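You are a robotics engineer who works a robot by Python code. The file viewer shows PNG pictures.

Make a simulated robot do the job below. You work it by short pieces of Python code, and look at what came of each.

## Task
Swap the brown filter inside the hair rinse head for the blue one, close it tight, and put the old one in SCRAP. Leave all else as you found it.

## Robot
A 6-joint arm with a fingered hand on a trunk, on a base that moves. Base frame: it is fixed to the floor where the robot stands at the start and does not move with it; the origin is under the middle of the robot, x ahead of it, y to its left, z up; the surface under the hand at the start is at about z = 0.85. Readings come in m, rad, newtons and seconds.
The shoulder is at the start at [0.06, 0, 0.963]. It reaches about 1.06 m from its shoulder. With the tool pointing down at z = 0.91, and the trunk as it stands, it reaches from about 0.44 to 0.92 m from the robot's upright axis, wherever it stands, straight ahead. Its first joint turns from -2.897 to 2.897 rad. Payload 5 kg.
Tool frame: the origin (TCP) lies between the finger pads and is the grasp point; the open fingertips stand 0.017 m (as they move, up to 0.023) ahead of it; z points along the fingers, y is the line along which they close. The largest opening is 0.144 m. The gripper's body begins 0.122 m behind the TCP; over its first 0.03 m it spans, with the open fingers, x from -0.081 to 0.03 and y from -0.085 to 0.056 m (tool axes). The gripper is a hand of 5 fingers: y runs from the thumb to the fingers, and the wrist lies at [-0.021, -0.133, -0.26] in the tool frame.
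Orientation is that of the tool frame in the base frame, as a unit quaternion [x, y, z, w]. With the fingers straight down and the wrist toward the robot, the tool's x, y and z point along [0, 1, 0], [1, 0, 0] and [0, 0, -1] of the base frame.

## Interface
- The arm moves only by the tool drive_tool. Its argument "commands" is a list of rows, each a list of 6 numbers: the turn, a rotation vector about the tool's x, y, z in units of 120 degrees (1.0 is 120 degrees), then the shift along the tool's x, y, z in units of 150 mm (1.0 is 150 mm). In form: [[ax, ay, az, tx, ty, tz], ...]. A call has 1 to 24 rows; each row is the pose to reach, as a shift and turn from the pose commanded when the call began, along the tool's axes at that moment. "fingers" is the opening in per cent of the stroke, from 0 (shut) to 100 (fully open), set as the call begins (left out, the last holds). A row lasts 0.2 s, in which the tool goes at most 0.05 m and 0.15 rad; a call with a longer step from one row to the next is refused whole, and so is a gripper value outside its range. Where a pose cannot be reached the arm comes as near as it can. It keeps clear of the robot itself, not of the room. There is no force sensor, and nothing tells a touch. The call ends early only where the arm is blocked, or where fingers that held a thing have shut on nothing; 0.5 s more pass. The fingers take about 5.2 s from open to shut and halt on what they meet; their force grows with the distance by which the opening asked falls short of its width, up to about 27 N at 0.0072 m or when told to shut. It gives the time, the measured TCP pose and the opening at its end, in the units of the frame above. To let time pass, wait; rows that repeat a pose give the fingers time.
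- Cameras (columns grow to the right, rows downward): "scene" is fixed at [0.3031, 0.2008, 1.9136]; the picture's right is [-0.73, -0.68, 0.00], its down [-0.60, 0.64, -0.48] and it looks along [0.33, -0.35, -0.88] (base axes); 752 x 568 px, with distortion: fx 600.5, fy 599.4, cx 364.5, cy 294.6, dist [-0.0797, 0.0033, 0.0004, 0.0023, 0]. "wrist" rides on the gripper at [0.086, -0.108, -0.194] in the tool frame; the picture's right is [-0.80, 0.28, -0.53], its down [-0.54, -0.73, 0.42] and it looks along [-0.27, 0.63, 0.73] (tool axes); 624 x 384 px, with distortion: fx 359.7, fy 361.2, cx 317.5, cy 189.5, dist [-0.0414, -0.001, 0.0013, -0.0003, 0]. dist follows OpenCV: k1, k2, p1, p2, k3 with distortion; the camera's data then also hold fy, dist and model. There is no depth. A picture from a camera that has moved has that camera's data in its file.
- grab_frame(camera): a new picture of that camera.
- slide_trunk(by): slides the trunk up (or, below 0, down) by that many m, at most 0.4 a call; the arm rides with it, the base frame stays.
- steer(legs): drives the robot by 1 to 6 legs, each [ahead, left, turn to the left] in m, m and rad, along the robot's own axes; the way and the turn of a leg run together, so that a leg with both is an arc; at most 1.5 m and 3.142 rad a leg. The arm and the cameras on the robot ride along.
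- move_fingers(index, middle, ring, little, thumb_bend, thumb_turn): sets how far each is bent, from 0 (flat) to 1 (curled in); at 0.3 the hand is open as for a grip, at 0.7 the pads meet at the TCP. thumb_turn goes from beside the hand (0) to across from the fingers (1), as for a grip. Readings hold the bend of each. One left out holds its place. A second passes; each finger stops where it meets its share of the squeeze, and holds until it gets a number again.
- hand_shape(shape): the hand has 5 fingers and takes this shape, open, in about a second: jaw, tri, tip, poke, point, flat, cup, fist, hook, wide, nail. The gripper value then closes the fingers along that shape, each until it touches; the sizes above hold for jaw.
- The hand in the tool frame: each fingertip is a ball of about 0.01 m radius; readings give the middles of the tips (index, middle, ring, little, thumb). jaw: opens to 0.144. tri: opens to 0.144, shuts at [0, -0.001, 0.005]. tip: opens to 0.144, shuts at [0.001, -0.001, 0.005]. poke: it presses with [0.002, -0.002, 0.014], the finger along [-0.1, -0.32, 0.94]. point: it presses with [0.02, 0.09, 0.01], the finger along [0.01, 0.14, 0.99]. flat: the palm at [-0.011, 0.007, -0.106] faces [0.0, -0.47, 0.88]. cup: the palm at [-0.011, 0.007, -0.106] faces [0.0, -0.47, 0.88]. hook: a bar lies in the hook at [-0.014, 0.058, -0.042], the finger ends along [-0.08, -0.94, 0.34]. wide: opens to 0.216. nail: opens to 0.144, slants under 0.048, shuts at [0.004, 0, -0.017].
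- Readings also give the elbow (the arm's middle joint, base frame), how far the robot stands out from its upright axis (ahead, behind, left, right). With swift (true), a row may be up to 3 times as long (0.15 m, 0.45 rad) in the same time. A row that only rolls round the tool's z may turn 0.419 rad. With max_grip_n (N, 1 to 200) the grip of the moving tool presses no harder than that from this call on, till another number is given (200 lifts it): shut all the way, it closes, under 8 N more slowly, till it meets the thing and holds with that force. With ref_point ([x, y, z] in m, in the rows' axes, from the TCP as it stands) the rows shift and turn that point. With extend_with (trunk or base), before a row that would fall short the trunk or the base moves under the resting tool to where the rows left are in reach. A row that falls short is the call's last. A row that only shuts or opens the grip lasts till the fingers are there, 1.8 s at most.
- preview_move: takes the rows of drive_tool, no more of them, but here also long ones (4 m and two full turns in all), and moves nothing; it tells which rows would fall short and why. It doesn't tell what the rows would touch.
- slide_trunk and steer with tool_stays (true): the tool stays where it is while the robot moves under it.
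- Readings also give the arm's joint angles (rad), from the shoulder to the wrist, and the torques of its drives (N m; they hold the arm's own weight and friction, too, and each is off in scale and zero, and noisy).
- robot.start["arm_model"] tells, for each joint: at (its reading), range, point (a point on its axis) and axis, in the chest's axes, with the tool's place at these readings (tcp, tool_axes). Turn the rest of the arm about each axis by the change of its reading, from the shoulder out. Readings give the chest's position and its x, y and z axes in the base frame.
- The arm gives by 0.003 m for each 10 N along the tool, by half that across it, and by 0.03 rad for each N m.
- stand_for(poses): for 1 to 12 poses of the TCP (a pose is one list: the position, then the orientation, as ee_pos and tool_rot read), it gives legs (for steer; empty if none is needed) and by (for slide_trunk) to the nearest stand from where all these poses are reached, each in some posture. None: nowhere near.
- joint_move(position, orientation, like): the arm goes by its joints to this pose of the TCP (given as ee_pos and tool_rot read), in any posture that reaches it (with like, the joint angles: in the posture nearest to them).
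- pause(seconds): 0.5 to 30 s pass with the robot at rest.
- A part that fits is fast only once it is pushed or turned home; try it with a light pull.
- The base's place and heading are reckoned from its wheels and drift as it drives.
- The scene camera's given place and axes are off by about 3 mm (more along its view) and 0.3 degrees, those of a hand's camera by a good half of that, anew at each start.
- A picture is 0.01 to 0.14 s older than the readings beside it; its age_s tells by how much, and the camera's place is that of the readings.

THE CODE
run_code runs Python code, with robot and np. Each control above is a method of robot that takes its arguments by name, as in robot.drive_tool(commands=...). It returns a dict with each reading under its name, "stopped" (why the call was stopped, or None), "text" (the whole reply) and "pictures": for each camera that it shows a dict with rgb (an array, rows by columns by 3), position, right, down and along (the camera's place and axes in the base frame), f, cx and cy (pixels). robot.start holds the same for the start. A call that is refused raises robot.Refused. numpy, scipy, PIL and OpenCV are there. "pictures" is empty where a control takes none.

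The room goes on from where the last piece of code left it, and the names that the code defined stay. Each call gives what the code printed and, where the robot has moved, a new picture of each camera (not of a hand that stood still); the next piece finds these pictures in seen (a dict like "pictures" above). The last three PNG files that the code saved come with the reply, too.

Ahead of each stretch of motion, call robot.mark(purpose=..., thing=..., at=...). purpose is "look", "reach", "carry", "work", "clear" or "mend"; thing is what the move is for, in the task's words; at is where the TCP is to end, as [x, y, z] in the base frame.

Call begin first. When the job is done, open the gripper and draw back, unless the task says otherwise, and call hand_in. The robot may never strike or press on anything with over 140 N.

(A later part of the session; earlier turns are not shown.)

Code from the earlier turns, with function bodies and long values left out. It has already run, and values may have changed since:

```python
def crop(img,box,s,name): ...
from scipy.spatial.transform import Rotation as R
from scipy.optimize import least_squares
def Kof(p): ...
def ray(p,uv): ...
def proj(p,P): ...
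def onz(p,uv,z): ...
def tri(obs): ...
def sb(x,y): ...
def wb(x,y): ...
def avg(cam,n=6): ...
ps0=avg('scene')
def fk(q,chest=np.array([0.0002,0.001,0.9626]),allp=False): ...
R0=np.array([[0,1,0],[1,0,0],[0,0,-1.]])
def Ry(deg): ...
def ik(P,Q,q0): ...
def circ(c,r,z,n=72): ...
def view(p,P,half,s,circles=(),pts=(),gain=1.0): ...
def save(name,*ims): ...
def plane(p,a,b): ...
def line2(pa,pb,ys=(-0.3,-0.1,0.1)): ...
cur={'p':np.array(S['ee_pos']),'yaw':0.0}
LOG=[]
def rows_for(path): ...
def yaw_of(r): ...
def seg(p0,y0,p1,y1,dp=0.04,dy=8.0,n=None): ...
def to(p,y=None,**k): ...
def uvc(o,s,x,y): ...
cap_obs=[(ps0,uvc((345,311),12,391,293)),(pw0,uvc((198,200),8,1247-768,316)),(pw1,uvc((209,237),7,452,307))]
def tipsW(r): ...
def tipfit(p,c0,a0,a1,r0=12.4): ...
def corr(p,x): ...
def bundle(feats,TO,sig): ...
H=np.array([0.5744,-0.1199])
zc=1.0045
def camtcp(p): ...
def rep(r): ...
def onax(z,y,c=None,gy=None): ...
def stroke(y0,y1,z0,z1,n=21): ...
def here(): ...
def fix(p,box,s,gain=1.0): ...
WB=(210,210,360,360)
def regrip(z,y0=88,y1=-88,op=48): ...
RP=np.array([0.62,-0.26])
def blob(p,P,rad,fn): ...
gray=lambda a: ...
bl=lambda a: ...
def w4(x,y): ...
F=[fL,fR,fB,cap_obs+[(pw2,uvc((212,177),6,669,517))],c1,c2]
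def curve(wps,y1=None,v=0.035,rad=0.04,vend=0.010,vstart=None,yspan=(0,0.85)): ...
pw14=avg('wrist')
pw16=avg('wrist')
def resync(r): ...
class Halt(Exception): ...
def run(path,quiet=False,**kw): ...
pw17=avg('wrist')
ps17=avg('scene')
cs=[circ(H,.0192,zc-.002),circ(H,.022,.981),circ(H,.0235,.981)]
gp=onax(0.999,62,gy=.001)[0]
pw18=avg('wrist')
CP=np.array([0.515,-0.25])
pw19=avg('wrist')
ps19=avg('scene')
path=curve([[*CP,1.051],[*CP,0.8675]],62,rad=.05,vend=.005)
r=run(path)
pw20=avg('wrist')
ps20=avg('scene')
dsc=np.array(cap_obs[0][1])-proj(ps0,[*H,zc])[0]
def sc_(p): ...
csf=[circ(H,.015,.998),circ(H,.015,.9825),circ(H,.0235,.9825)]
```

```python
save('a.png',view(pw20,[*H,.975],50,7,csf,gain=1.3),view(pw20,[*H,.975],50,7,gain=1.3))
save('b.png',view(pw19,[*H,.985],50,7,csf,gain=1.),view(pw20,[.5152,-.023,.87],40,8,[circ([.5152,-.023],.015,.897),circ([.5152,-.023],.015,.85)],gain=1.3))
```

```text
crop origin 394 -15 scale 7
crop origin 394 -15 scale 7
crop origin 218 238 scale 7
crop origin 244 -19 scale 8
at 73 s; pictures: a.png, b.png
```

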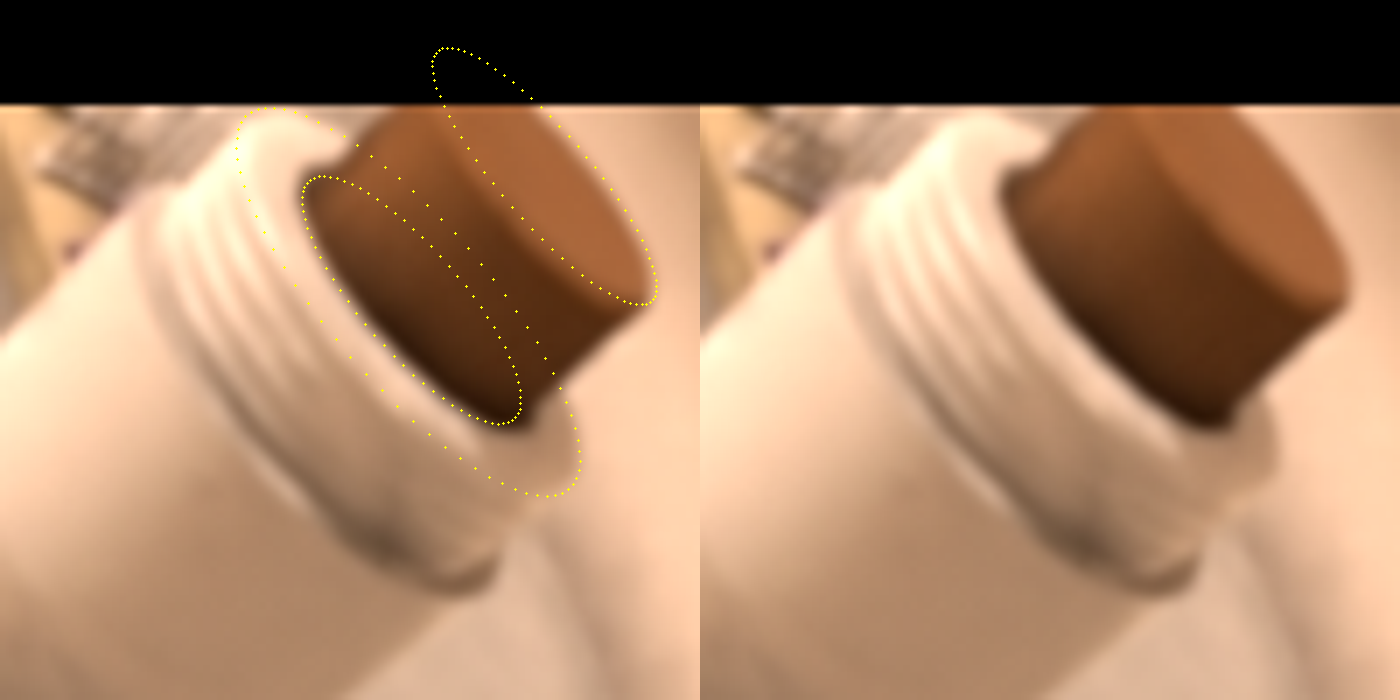

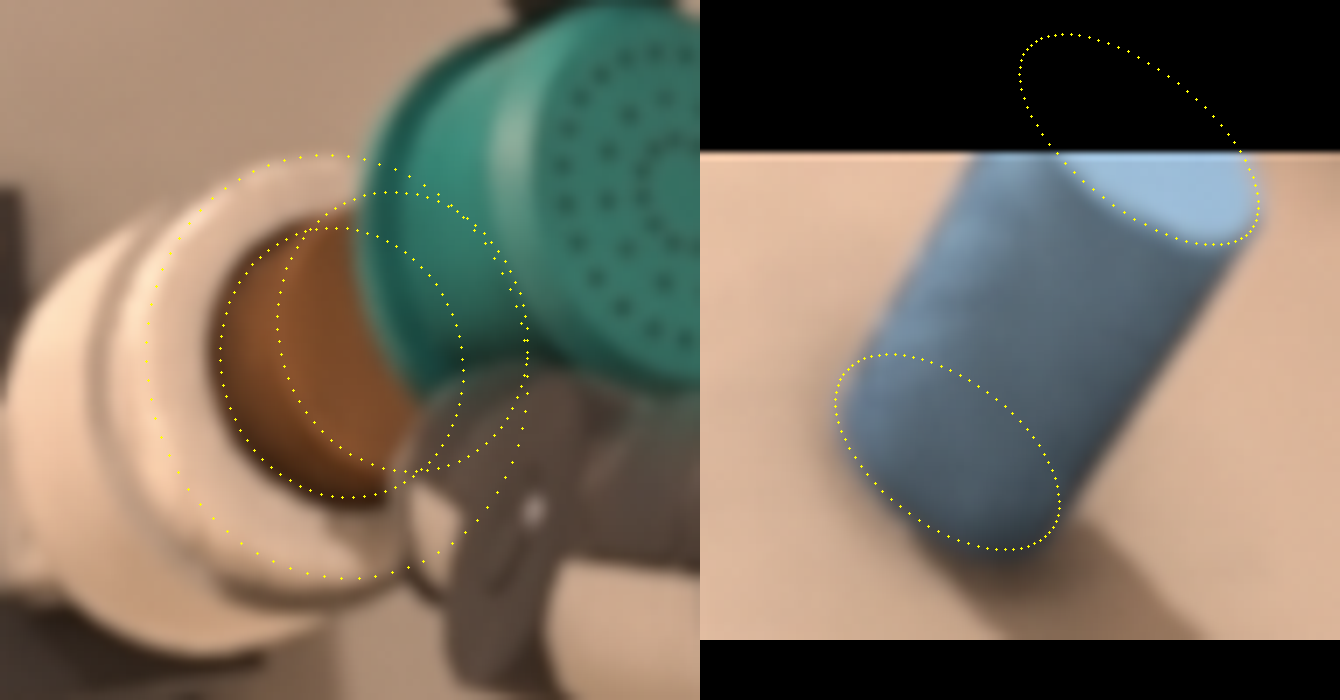

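```python
robot.mark(purpose='clear',thing='green spray cap of the rinse head',at=[*CP,0.8675])
r=run(here(),fingers=41)
pw21=avg('wrist');r21=r
robot.mark(purpose='reach',thing='brown filter',at=[*H,0.9985])
gp=onax(0.9985,62,gy=.001)[0]
path=curve([[*CP,1.045],[*gp[:2],1.045],gp],62,rad=.035,v=.04,vend=.008,vstart=.02)
r=run(path,fingers=38)
pw22=avg('wrist');ps22=avg('scene');r22=r
save('a.png',fix(pw20,WB,5,1.2),fix(pw21,WB,5,1.2))
csf=[circ(H,.015,.9972),circ(H,.0162,.9822),circ(H,.0235,.9822)]
save('b.png',view(pw22,[*H,.99],70,5,csf,list(tipsW(r)),gain=1.1),view(sc_(ps22),[*H,.98],40,9,csf,gain=1.4))
```

```text
t 74.9 stop None pos [0.5133, -0.2505, 0.8673] fk [ 0.5153 -0.2505  0.8675] cmd [ 0.515  -0.25    0.8675] 62.0 yaw/tilt [61.98  0.14 -0.08] fkyaw [61.94  0.08 -0.05] gap 0.0599
  tips [[0.012, 0.04, 0.0058], [-0.0119, 0.0402, 0.0058], [0.0003, -0.0408, 0.0046]] bend [0.53, 0.53, 0.95, 0.97, 0.53, 1.0]
  tq [0.26, -33.39, -0.26, -18.42, 1.38, 2.35, 0.08] q [0.745, 0.394, 0.0, 1.634, 0.155, 1.616, -2.527]
t 77.7 stop None pos [0.5726, -0.1197, 0.9974] fk [ 0.5752 -0.1187  0.9976] cmd [ 0.5749 -0.119   0.9985] 62.0 yaw/tilt [61.98  0.14 -0.08] fkyaw [61.96  0.23  0.  ] gap 0.0531
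  tips [[0.0125, 0.0374, 0.0056], [-0.0133, 0.0377, 0.0051], [0.0002, -0.0385, 0.0046]] bend [0.55, 0.55, 0.95, 0.96, 0.55, 1.0]
  tq [1.01, -32.0, -0.15, -20.59, 1.69, 1.7, 0.01] q [0.483, 0.236, 0.0, 1.525, 0.134, 1.702, -2.197]
crop origin 235 201 scale 5
crop origin 337 301 scale 9
at 78 s; pictures: scene, wrist, a.png, b.png
```

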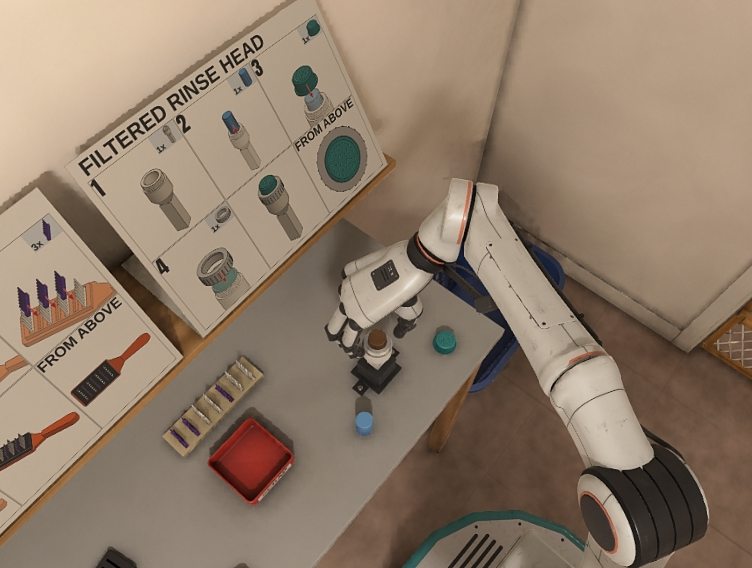

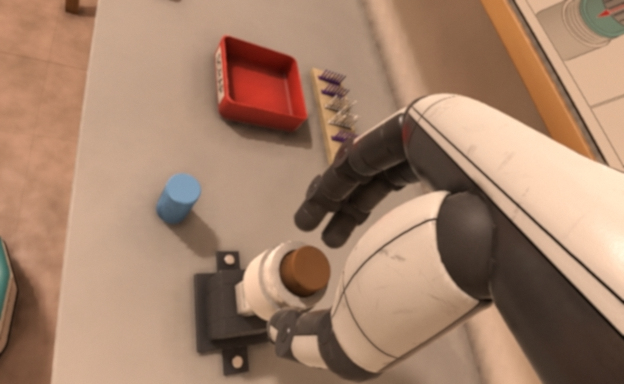

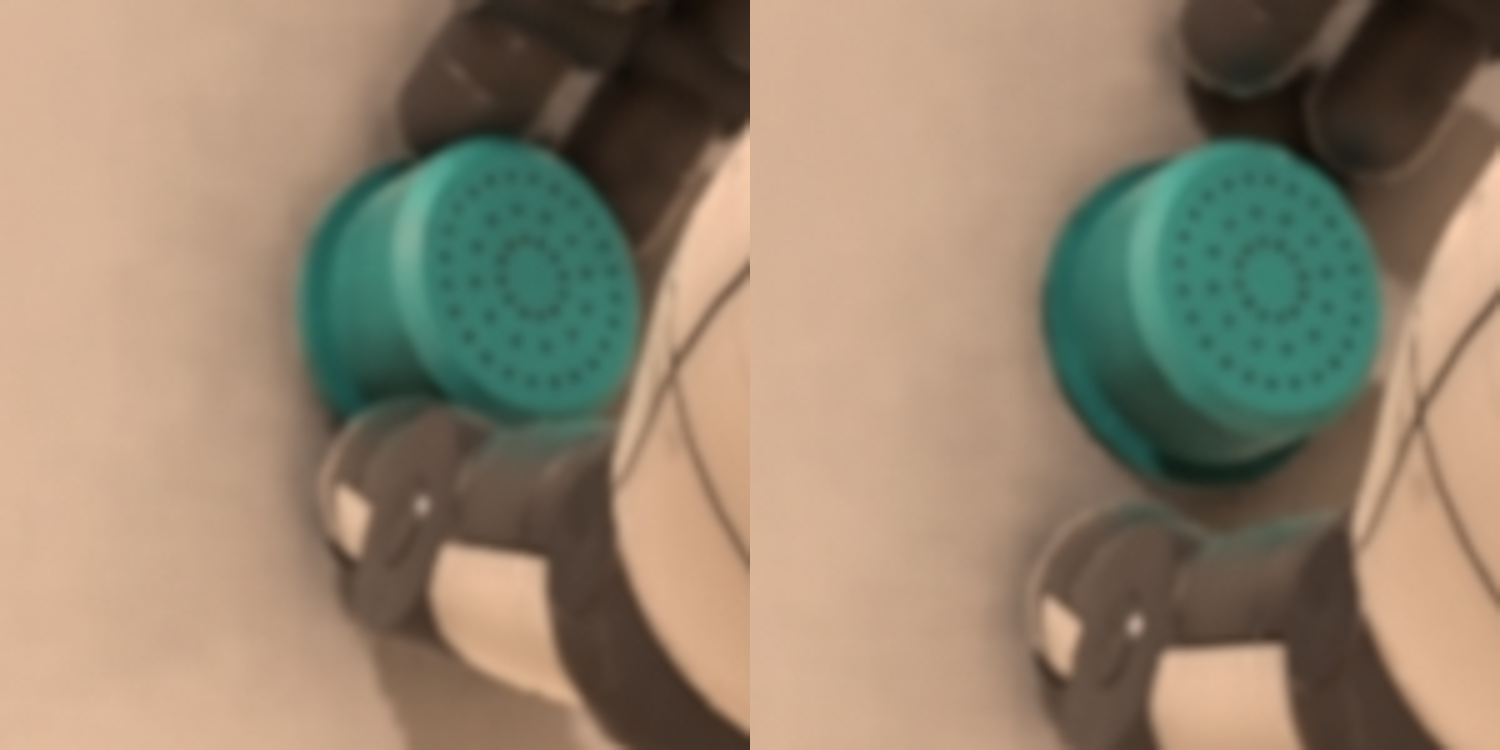

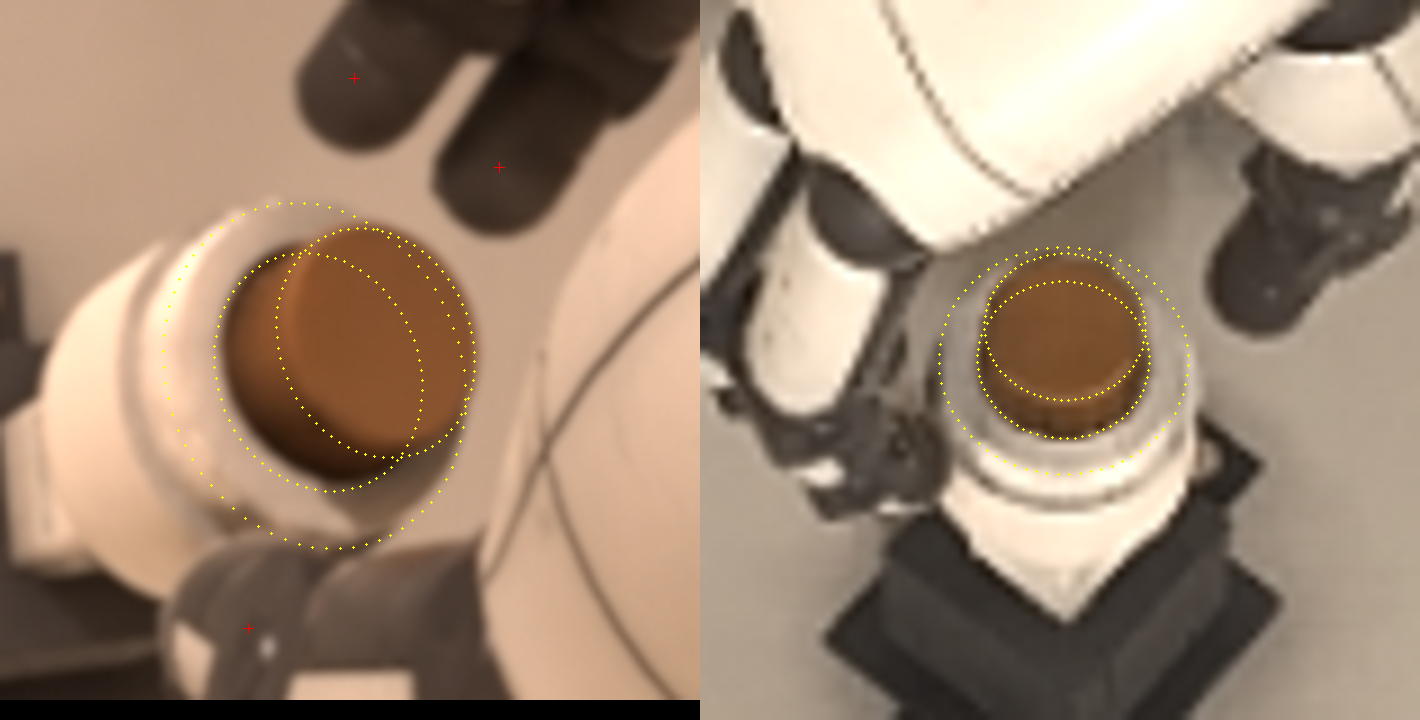

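```python
r=run(here(),fingers=0,max_grip_n=10)
pw23=avg('wrist');r23=r
BIN=np.array([0.612,0.157])
robot.mark(purpose='carry',thing='brown filter',at=[*BIN,0.905])
r=run([(gp+[0,0,d],62) for d in(.004,.011,.020,.031,.044,.060)])
pw24=avg('wrist');ps24=avg('scene');r24=r
save('a.png',fix(pw23,WB,5,1.1),fix(pw24,WB,5,1.1))
save('b.png',view(ps24,[*H,1.0],45,8,gain=1.4),fix(pw22,(200,20,320,145),6))
```

```text
t 79.4 stop None pos [0.5732, -0.1194, 0.9987] fk [ 0.5739 -0.1196  1.0004] cmd [ 0.5749 -0.119   0.9985] 62.0 yaw/tilt [61.87 -0.03  0.11] fkyaw [61.83  0.06  0.07] gap 0.0275
  tips [[0.0115, 0.0204, 0.0058], [-0.0125, 0.0235, 0.0053], [-0.0001, -0.0241, 0.0041]] bend [0.64, 0.62, 0.98, 0.99, 0.62, 1.0]
  tq [1.3, -28.64, -0.38, -18.97, 1.21, 1.18, -0.08] q [0.485, 0.234, 0.0, 1.524, 0.136, 1.703, -2.197]
t 81.1 stop None pos [0.5738, -0.1192, 1.0576] fk [ 0.5743 -0.1196  1.0589] cmd [ 0.5749 -0.119   1.0585] 62.0 yaw/tilt [61.87  0.   -0.  ] fkyaw [61.9   0.05 -0.12] gap 0.0244
  tips [[0.0127, 0.0198, 0.0064], [-0.0115, 0.0235, 0.0057], [0.0003, -0.0226, 0.0039]] bend [0.64, 0.62, 1.0, 1.0, 0.62, 1.0]
  tq [-0.04, -31.43, -0.49, -22.03, 1.82, 2.05, 0.13] q [0.483, 0.23, 0.0, 1.386, 0.056, 1.854, -2.18]
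crop origin 331 291 scale 8
at 81 s; pictures: scene, wrist, a.png, b.png
```

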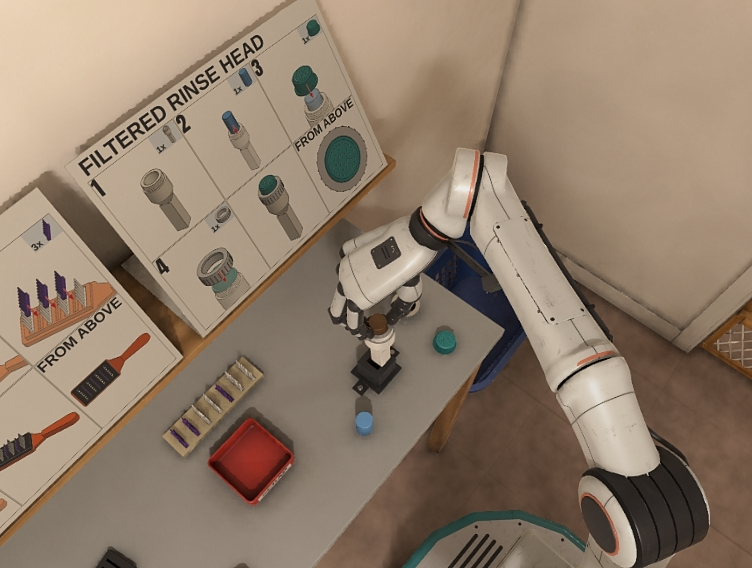

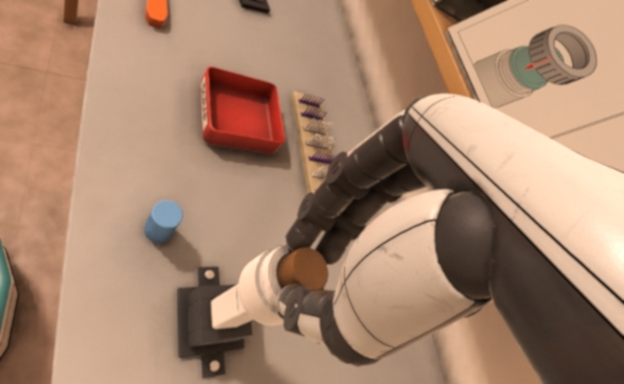

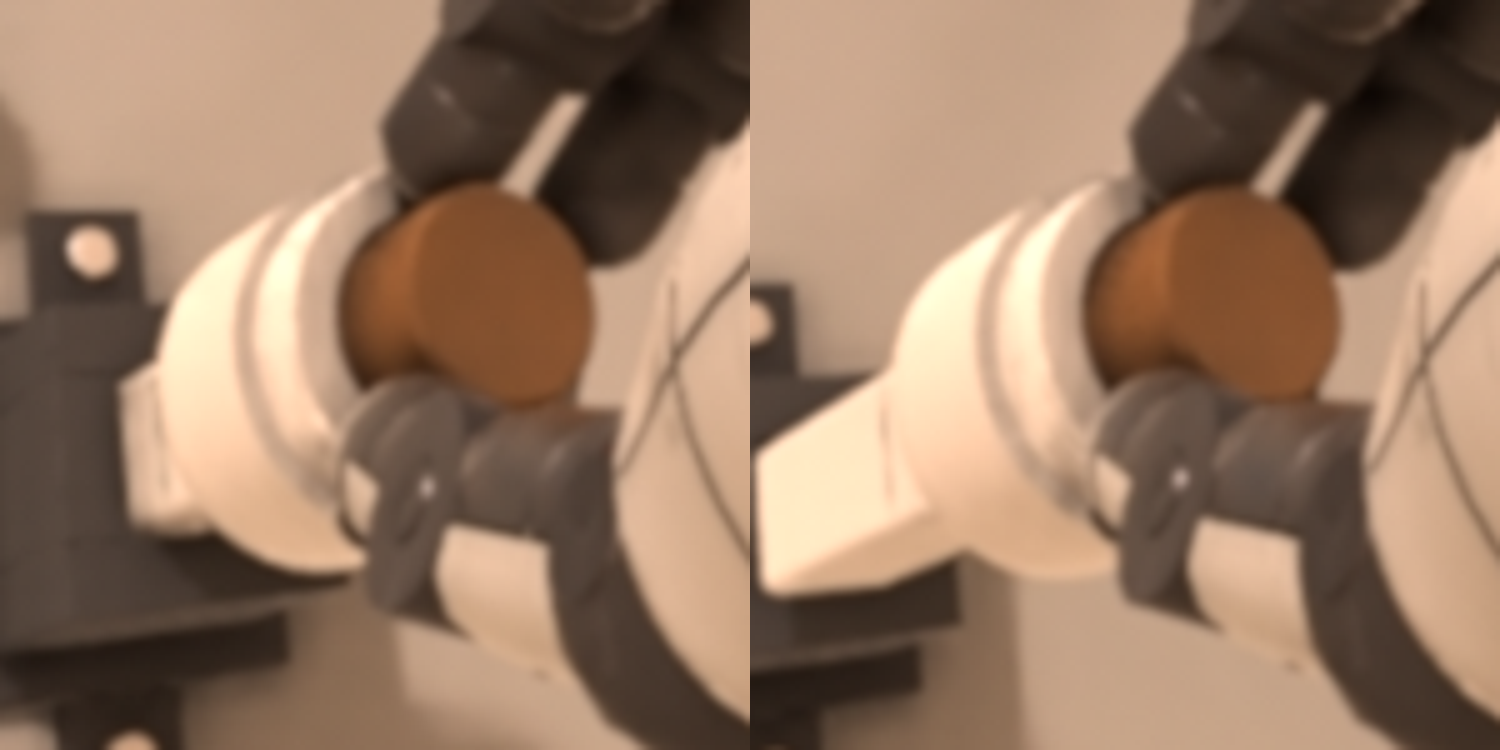

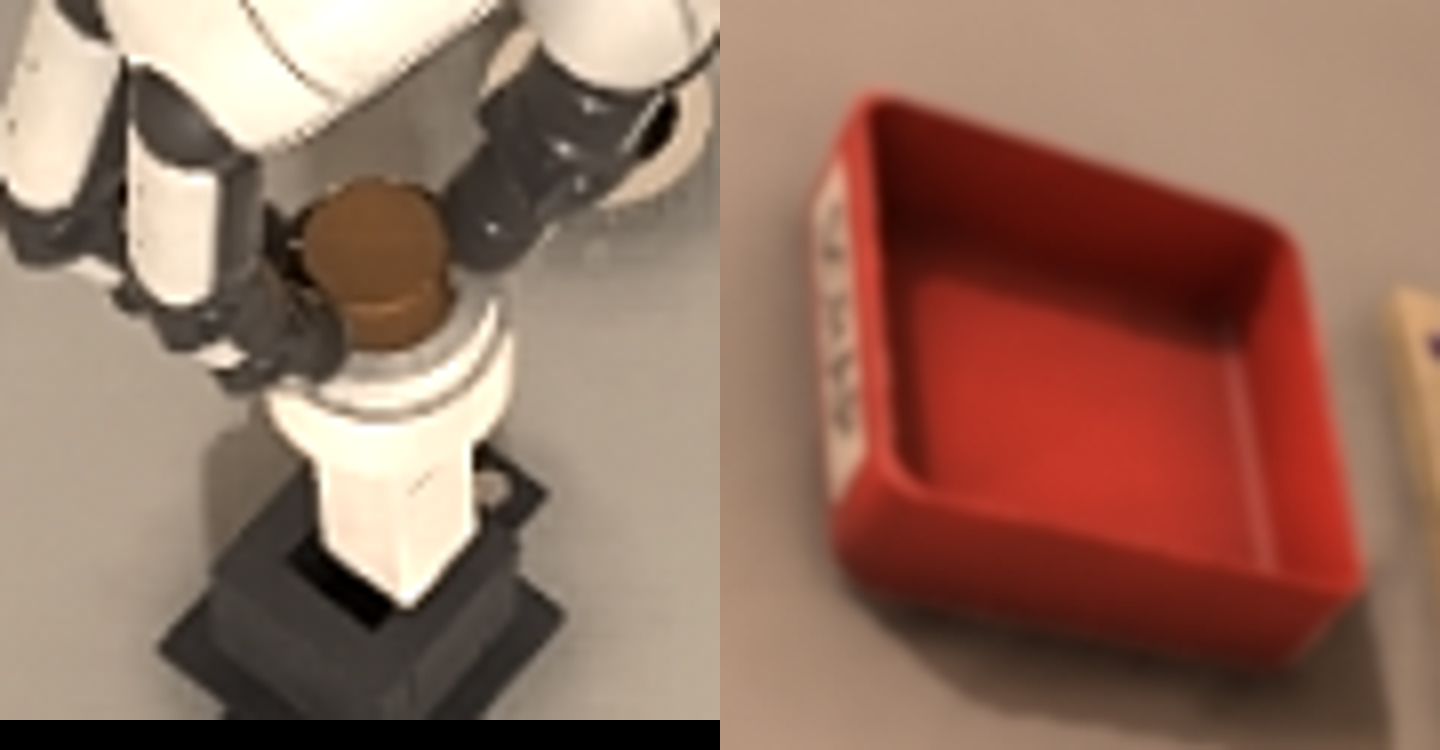

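```python
save('a.png',fix(pw24,(170,235,340,384),8,1.0))
def gam(p,g=0.55):
    q=dict(p);q['rgb']=255*(np.asarray(p['rgb'],float)/255)**g;return q
save('b.png',fix(ps24,(348,308,408,398),12,1.1),fix(gam(ps24),(348,308,408,398),12,1.))
save('c.png',fix(gam(pw14),(180,0,310,165),6,1.),fix(gam(pw16),(170,0,300,175),6,1.))
```

```text
at 81 s; pictures: a.png, b.png, c.png
```

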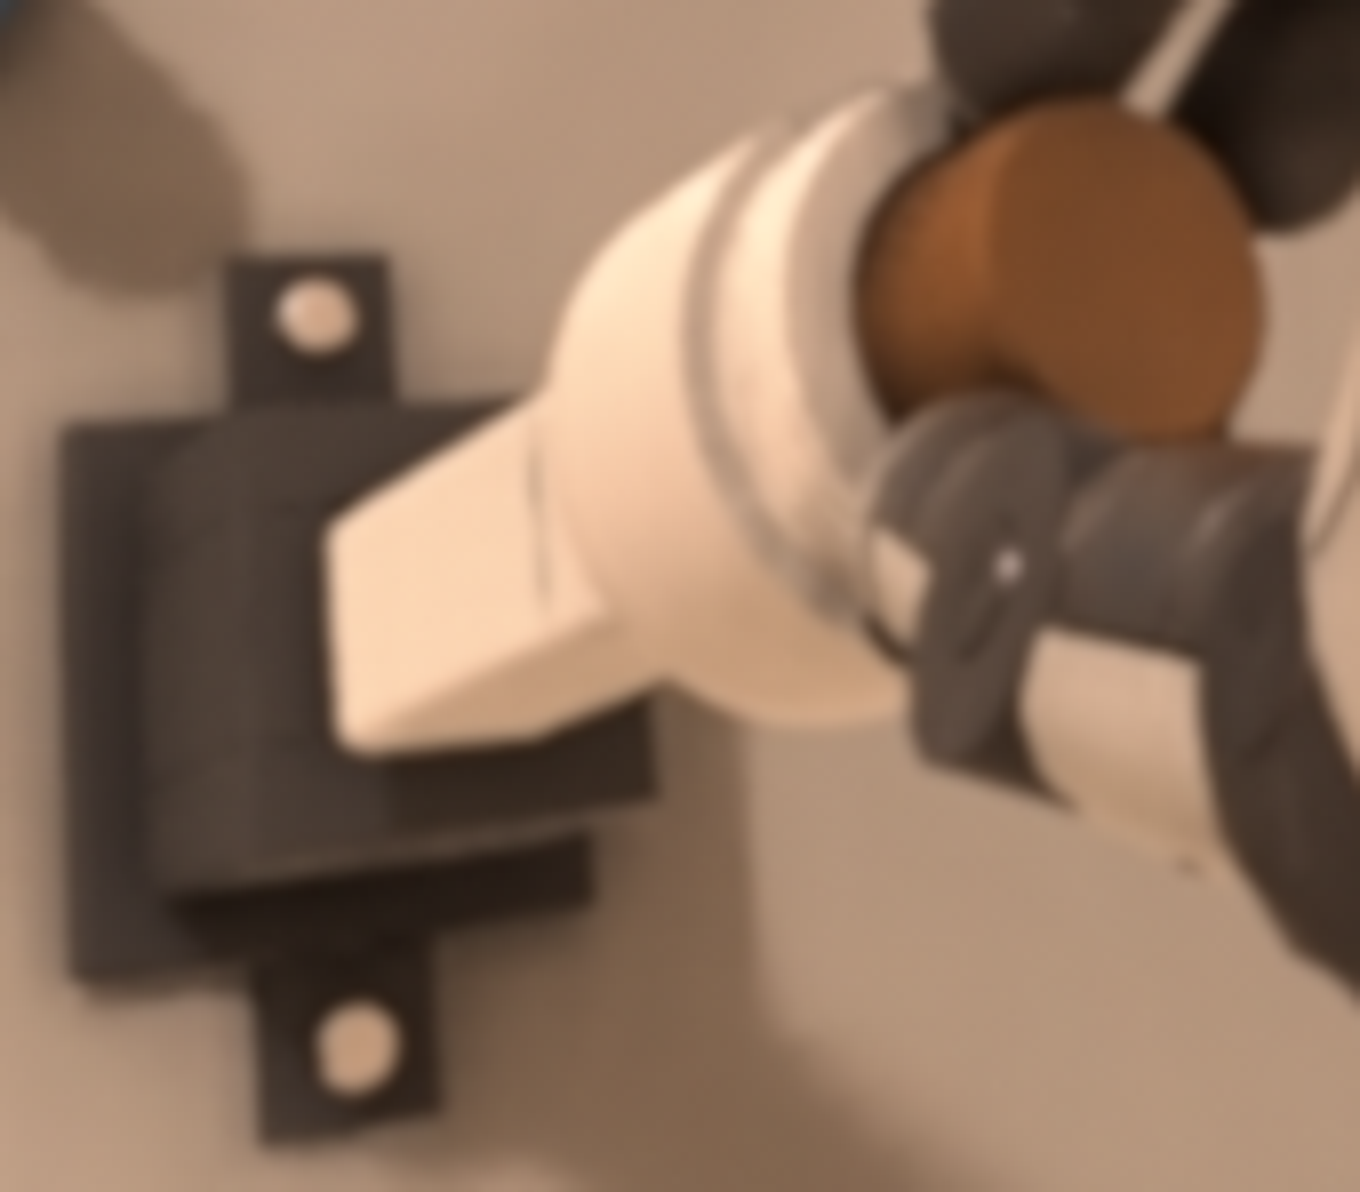

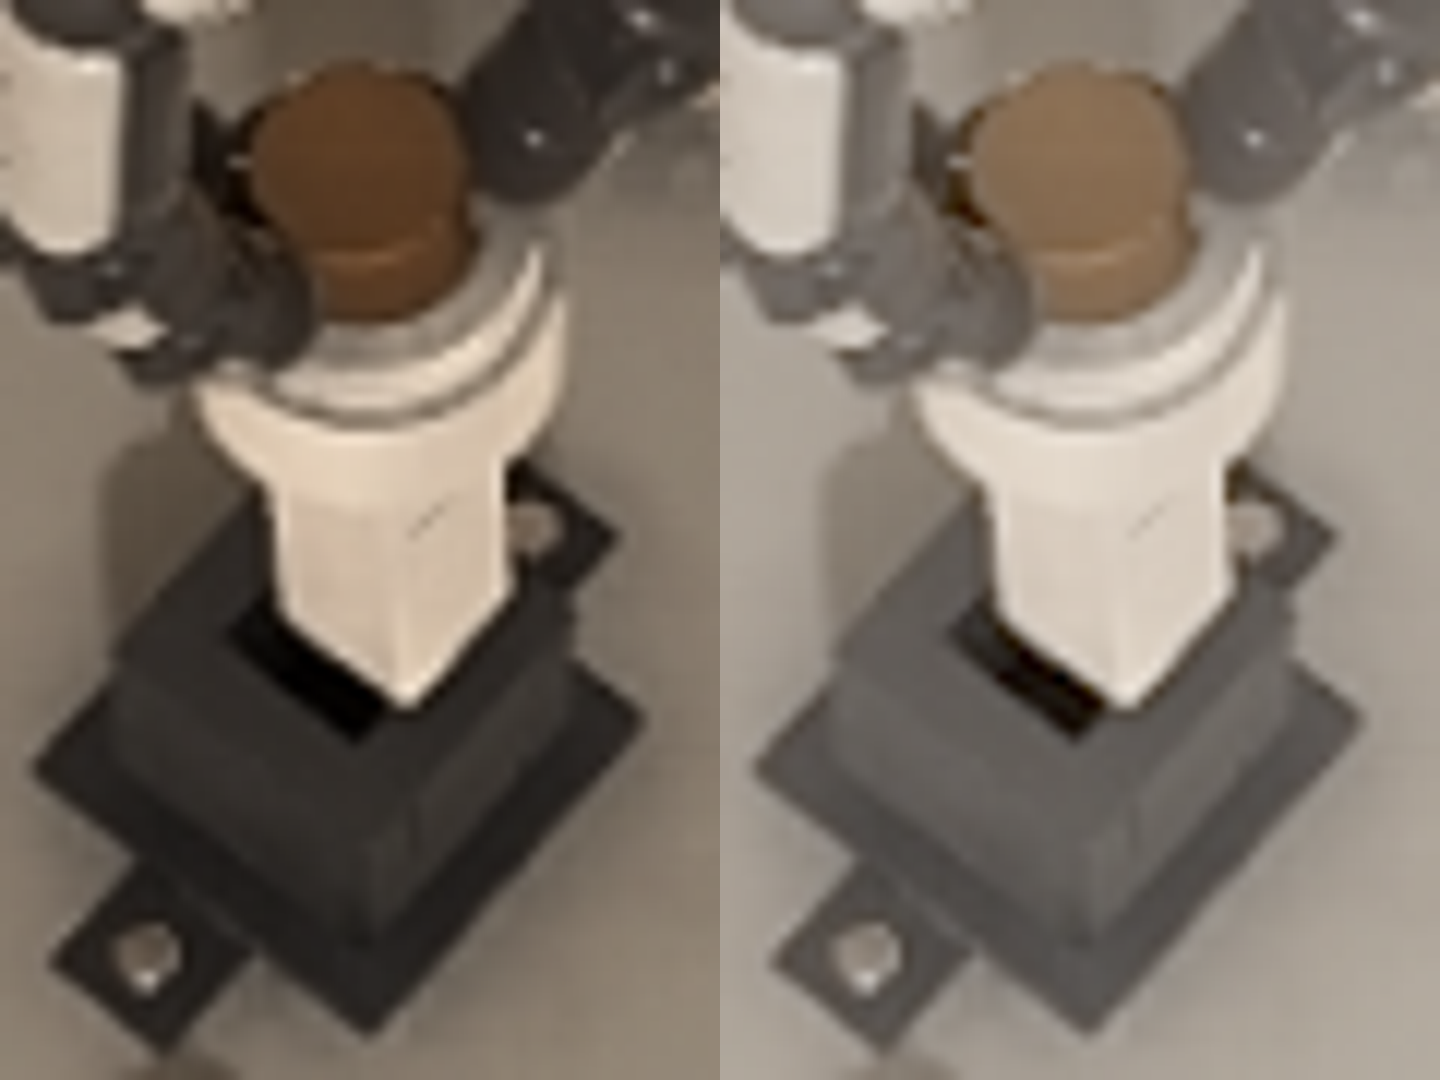

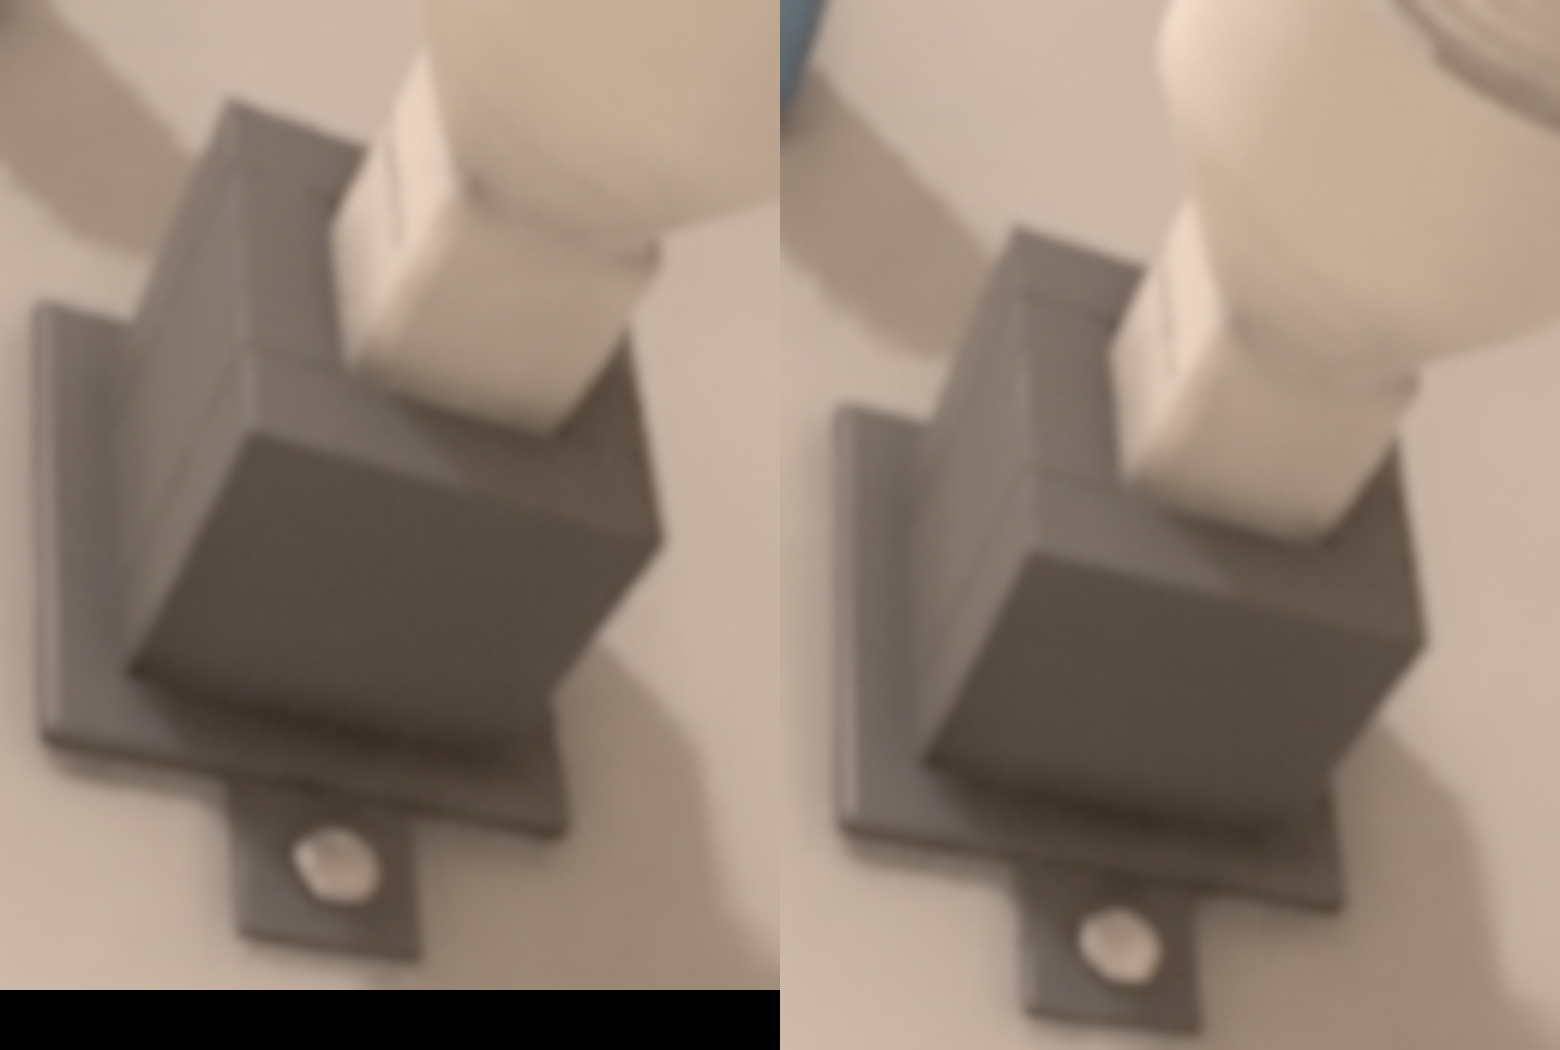

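```python
S_=lambda x,y:uvc((348,308),12,x,y);W_=lambda x,y:uvc((170,235),8,x,y);A_=lambda x,y:uvc((180,0),6,x,y);B_=lambda x,y:uvc((170,0),6,x-780,y)
pics=[ps24,pw24,pw14,pw16]
O=[(0,'pm',1,1,S_(30,768)),(0,'pb',-1,1,S_(368,1040)),(0,'pm',-1,-1,S_(648,718)),(0,'t',1,1,S_(107,657)),(0,'t',-1,1,S_(372,850)),(0,'t',-1,-1,S_(580,595)),(0,'h',1,1,S_(222,634)),(0,'h',-1,1,S_(358,743)),(0,'s',0,1,S_(145,955)),(0,'s',0,-1,S_(530,525)),
(0,'k',1,1,S_(272,614)),(0,'k',-1,1,S_(408,715)),(0,'k',-1,-1,S_(520,580)),
(1,'pm',-1,1,W_(58,428)),(1,'pb',-1,-1,W_(70,992)),(1,'pm',1,-1,W_(598,905)),(1,'t',1,-1,W_(660,795)),(1,'t',-1,-1,W_(268,885)),(1,'s',0,1,W_(317,315)),(1,'s',0,-1,W_(358,1048)),
(1,'k',-1,1,W_(324,528)),(1,'k',-1,-1,W_(342,760)),(1,'k',1,-1,W_(550,738)),
(2,'t',-1,1,A_(229,95)),(2,'t',-1,-1,A_(250,432)),(2,'t',1,-1,A_(667,540)),(2,'pb',-1,-1,A_(38,748)),(2,'pb',1,-1,A_(563,840)),(2,'s',0,-1,A_(337,865)),(2,'pm',-1,1,A_(32,305)),
(3,'t',-1,1,B_(1016,224)),(3,'t',-1,-1,B_(1032,550)),(3,'t',1,-1,B_(1430,643)),(3,'pb',-1,-1,B_(836,838)),(3,'pb',1,-1,B_(1340,914)),(3,'s',0,-1,B_(1120,945)),(3,'pm',-1,1,B_(834,408))]
def mp(x,kind,a,b):
    Rz=lambda t:np.array([[np.cos(t),-np.sin(t)],[np.sin(t),np.cos(t)]])
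    if kind=='k': return np.r_[x[0:2]+x[8:10]+Rz(x[2]+x[11])@[a*x[12],b*x[12]],x[10]-0.09*b*x[12]]
    h,z={'pm':(x[3],.852),'pb':(x[3],.85),'t':(x[4],x[5]),'h':(x[6],x[5]),'s':(x[7],.8545)}[kind]
    return np.r_[x[0:2]+Rz(x[2])@[a*h,b*h],z]
def f(x):
    res=[x[13:19]/([.003]*3+[.005]*3)]+[x[13+6*i:19+6*i]/([.0015]*3+[.003]*3) for i in(1,2,3)]
    cp=[corr(p,x[13+6*i:19+6*i]) for i,p in enumerate(pics)]
    for i,k,a,b,uv in O: res.append((proj(cp[i],mp(x,k,a,b))[0]-uv)/(.35 if i==0 else .6))
    return np.concatenate(res)
s=least_squares(f,np.r_[H,.05,.035,.026,.9,.014,.048,0,-.008,.914,0,.013,np.zeros(24)],x_scale=.001)
sd=np.sqrt(np.diag(np.linalg.inv(s.jac.T@s.jac)))
for n,v,e in zip('hx hy th plate block ztop hole screw dx dy zk dth k'.split(),s.x,sd): print(n,round(v,4),round(e,4))
print(s.cost,len(s.fun));HX=s.x.copy()
cp=[corr(p,HX[13+6*i:19+6*i]) for i,p in enumerate(pics)]
print('filter top',tri([(cp[0],S_(360,162)),(cp[1],W_(1122,275))]))
```

```text
hx 0.5751 0.0011
hy -0.1203 0.0011
th 0.0589 0.0032
plate 0.0343 0.0001
block 0.0251 0.0001
ztop 0.8991 0.0003
hole 0.0132 0.0003
screw 0.047 0.0003
dx -0.0065 0.0005
dy -0.0043 0.0003
zk 0.9132 0.0013
dth -0.0138 0.0141
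k 0.0129 0.0002
35.81086885643842 98
filter top (array([ 0.5752, -0.1203,  1.0576]), [0.0005, 0.0005])
at 81 s; pictures: none, as the robot has not moved
```

```python
def mp(x,kind,a,b):
    Rz=lambda t:np.array([[np.cos(t),-np.sin(t)],[np.sin(t),np.cos(t)]])
    if kind=='k':
        d=Rz(x[2]+x[11])@[a*x[12],b*x[12]];return np.r_[x[0:2]+x[8:10]+d,x[10]+d@x[8:10]/.143]
    h,z={'pm':(x[3],.852),'pb':(x[3],.85),'t':(x[4],x[5]),'h':(x[6],x[5]),'s':(x[7],.8545)}[kind]
    return np.r_[x[0:2]+Rz(x[2])@[a*h,b*h],z]
s=least_squares(f,HX,x_scale=.001);HX=s.x.copy();print(HX[:13],s.cost)
cp=[corr(p,HX[13+6*i:19+6*i]) for i,p in enumerate(pics)]
def circ3(c,ax,r,n=72):
    ax=ax/np.linalg.norm(ax);u=np.cross(ax,[0,1,0]);u/=np.linalg.norm(u);v=np.cross(ax,u);a=np.linspace(0,2*np.pi,n+1)[:,None];return c+r*(np.cos(a)*u+np.sin(a)*v)
def model(top,ax): return [circ3(top-ax*d,ax,r) for d,r in((.0005,.015),(.015,.016),(.015,.0228),(.0275,.0257))]
top=tri([(cp[0],S_(360,162)),(cp[1],W_(1122,275))])[0];bot=np.r_[HX[:2]+HX[8:10],HX[10]];ax=(top-bot)/np.linalg.norm(top-bot);print(top,ax)
t22=onz(pw22,uvc((235,201),5,381,338),.9972);t22s=onz(ps20,uvc((347,311),12,365,319),.9972);t24=onz(cp[1],W_(1112,282),top[2])
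Z=np.array([0,0,1.])
save('a.png',view(pw22,t22-[0,0,.02],50,7,model(t22,Z)),view(cp[1],top-[0,0,.02],50,7,model(t24,ax)))
save('b.png',view(ps20,t22s-[0,0,.02],25,14,model(t22s,Z),gain=1.2),view(cp[0],top-[0,0,.02],25,14,model(onz(cp[0],S_(360,162),top[2]),ax),gain=1.2))
```

```text
[ 0.5751 -0.1203  0.0589  0.0343  0.0251  0.8991  0.0132  0.047  -0.0065
 -0.0042  0.9131 -0.0013  0.013 ] 34.83637817484351
[ 0.5753 -0.1203  1.0576] [0.0454 0.0293 0.9985]
crop origin 246 226 scale 7
crop origin 245 227 scale 7
crop origin 352 317 scale 14
crop origin 352 302 scale 14
at 81 s; pictures: a.png, b.png
```

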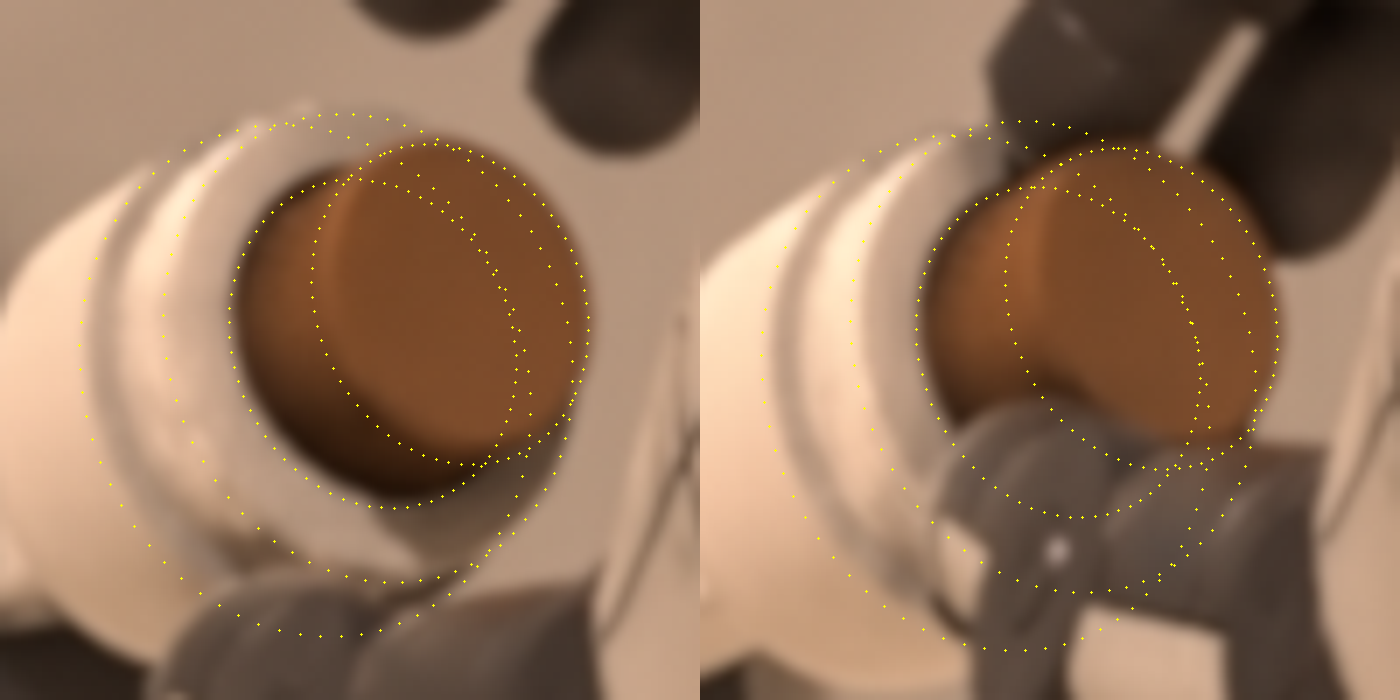

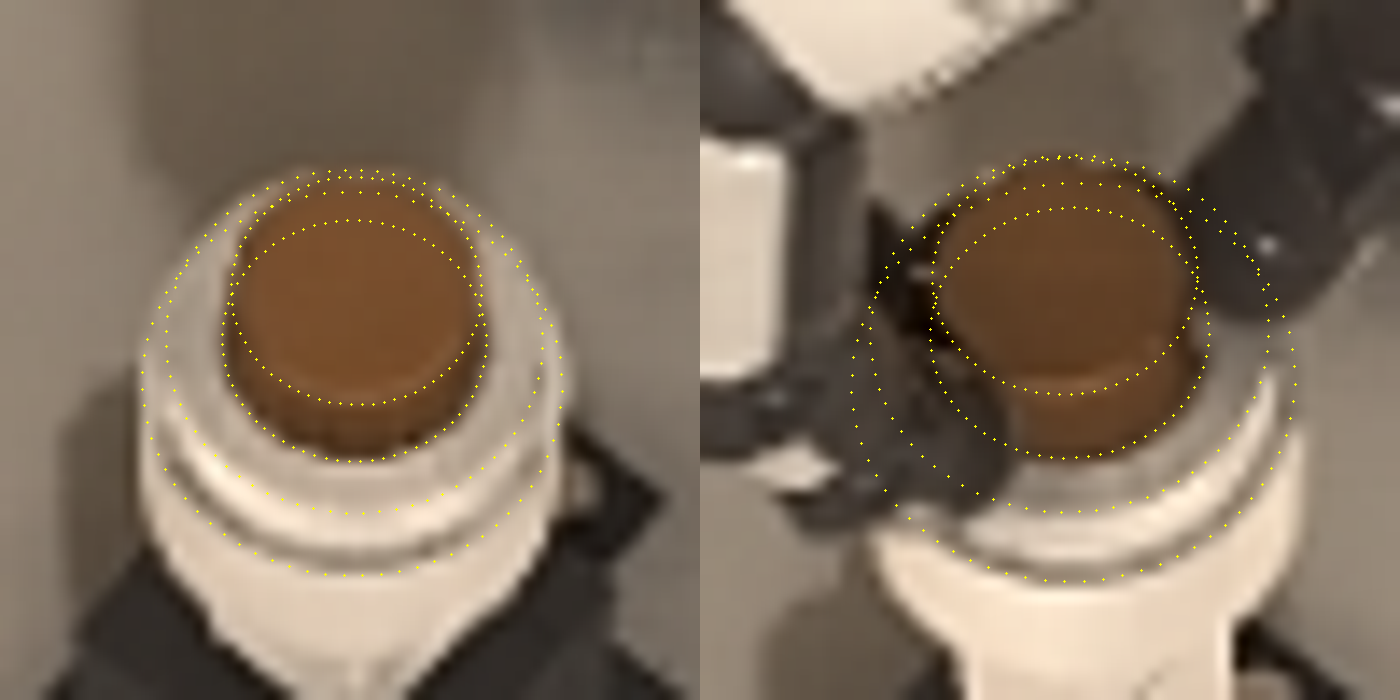

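```python
cur['T']=np.zeros(3)
def Qof(y,T): return R.from_rotvec(T).as_matrix()@Ry(y)
def rows_for(path):
    Q=Qof(cur['yaw'],cur['T']);rows=[]
    for w in path:
        T=w[2] if len(w)>2 else cur['T']
        rv=R.from_matrix(Q.T@Qof(w[1],T)).as_rotvec()
        rows.append([float(v) for v in np.r_[rv/np.radians(120),Q.T@(np.array(w[0])-cur['p'])/0.15]])
    return rows
def resync(r):
    P,Q=fk(r['joint angles'],np.array(r['chest position']))
    Qm=R.from_quat([r['tool_rot'],R.from_matrix(Q).as_quat()]).mean().as_matrix()
    cur['p']=(P+np.array(r['ee_pos']))/2;cur['yaw']=float(R.from_matrix(Qm@R0.T).as_euler('zyx',degrees=True)[0]);cur['T']=R.from_matrix(Qm@Ry(cur['yaw']).T).as_rotvec()
def run(path,quiet=False,**kw):
    r=robot.drive_tool(commands=rows_for(path),**kw)
    cur['p']=np.array(path[-1][0],float);cur['yaw']=float(path[-1][1]);LOG.append(r)
    if len(path[-1])>2: cur['T']=np.array(path[-1][2],float)
    if not quiet or r['stopped']: rep(r)
    if r['stopped']:
        resync(r);raise Halt(r['stopped'])
    return r
T=np.cross(ax,Z);print(np.degrees(T))
p1=cur['p']+[*(HX[:2]-top[:2]),-0.010]
robot.mark(purpose='mend',thing='body of the rinse head, back into its holder',at=[*p1[:2],0.9985])
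p0=cur['p'].copy()
r=run([(p0+(p1-p0)*k/4,62,T*k/4) for k in(1,2,3,4)])
pw25=avg('wrist');ps25=avg('scene');r25=r
save('a.png',fix(gam(pw25,.8),(170,235,340,384),8,1.0))
save('b.png',fix(ps25,(348,308,408,398),12,1.1),fix(gam(ps25),(348,308,408,398),12,1.))
```

```text
[ 1.6803 -2.5986  0.    ]
t 83.1 stop None pos [0.5751, -0.1204, 1.0475] fk [ 0.5746 -0.121   1.0496] cmd [ 0.5748 -0.1191  1.0485] 62.0 yaw/tilt [61.91 -2.53  1.61] fkyaw [61.87 -2.7   1.44] gap 0.022
  tips [[0.0127, 0.0198, 0.0064], [-0.0125, 0.021, 0.0052], [0.0005, -0.0213, 0.0043]] bend [0.64, 0.64, 1.0, 1.0, 0.64, 1.0]
  tq [0.43, -30.02, -0.34, -21.38, 1.83, 1.94, 0.07] q [0.508, 0.209, 0.0, 1.45, 0.131, 1.799, -2.22]
at 83 s; pictures: scene, wrist, a.png, b.png
```

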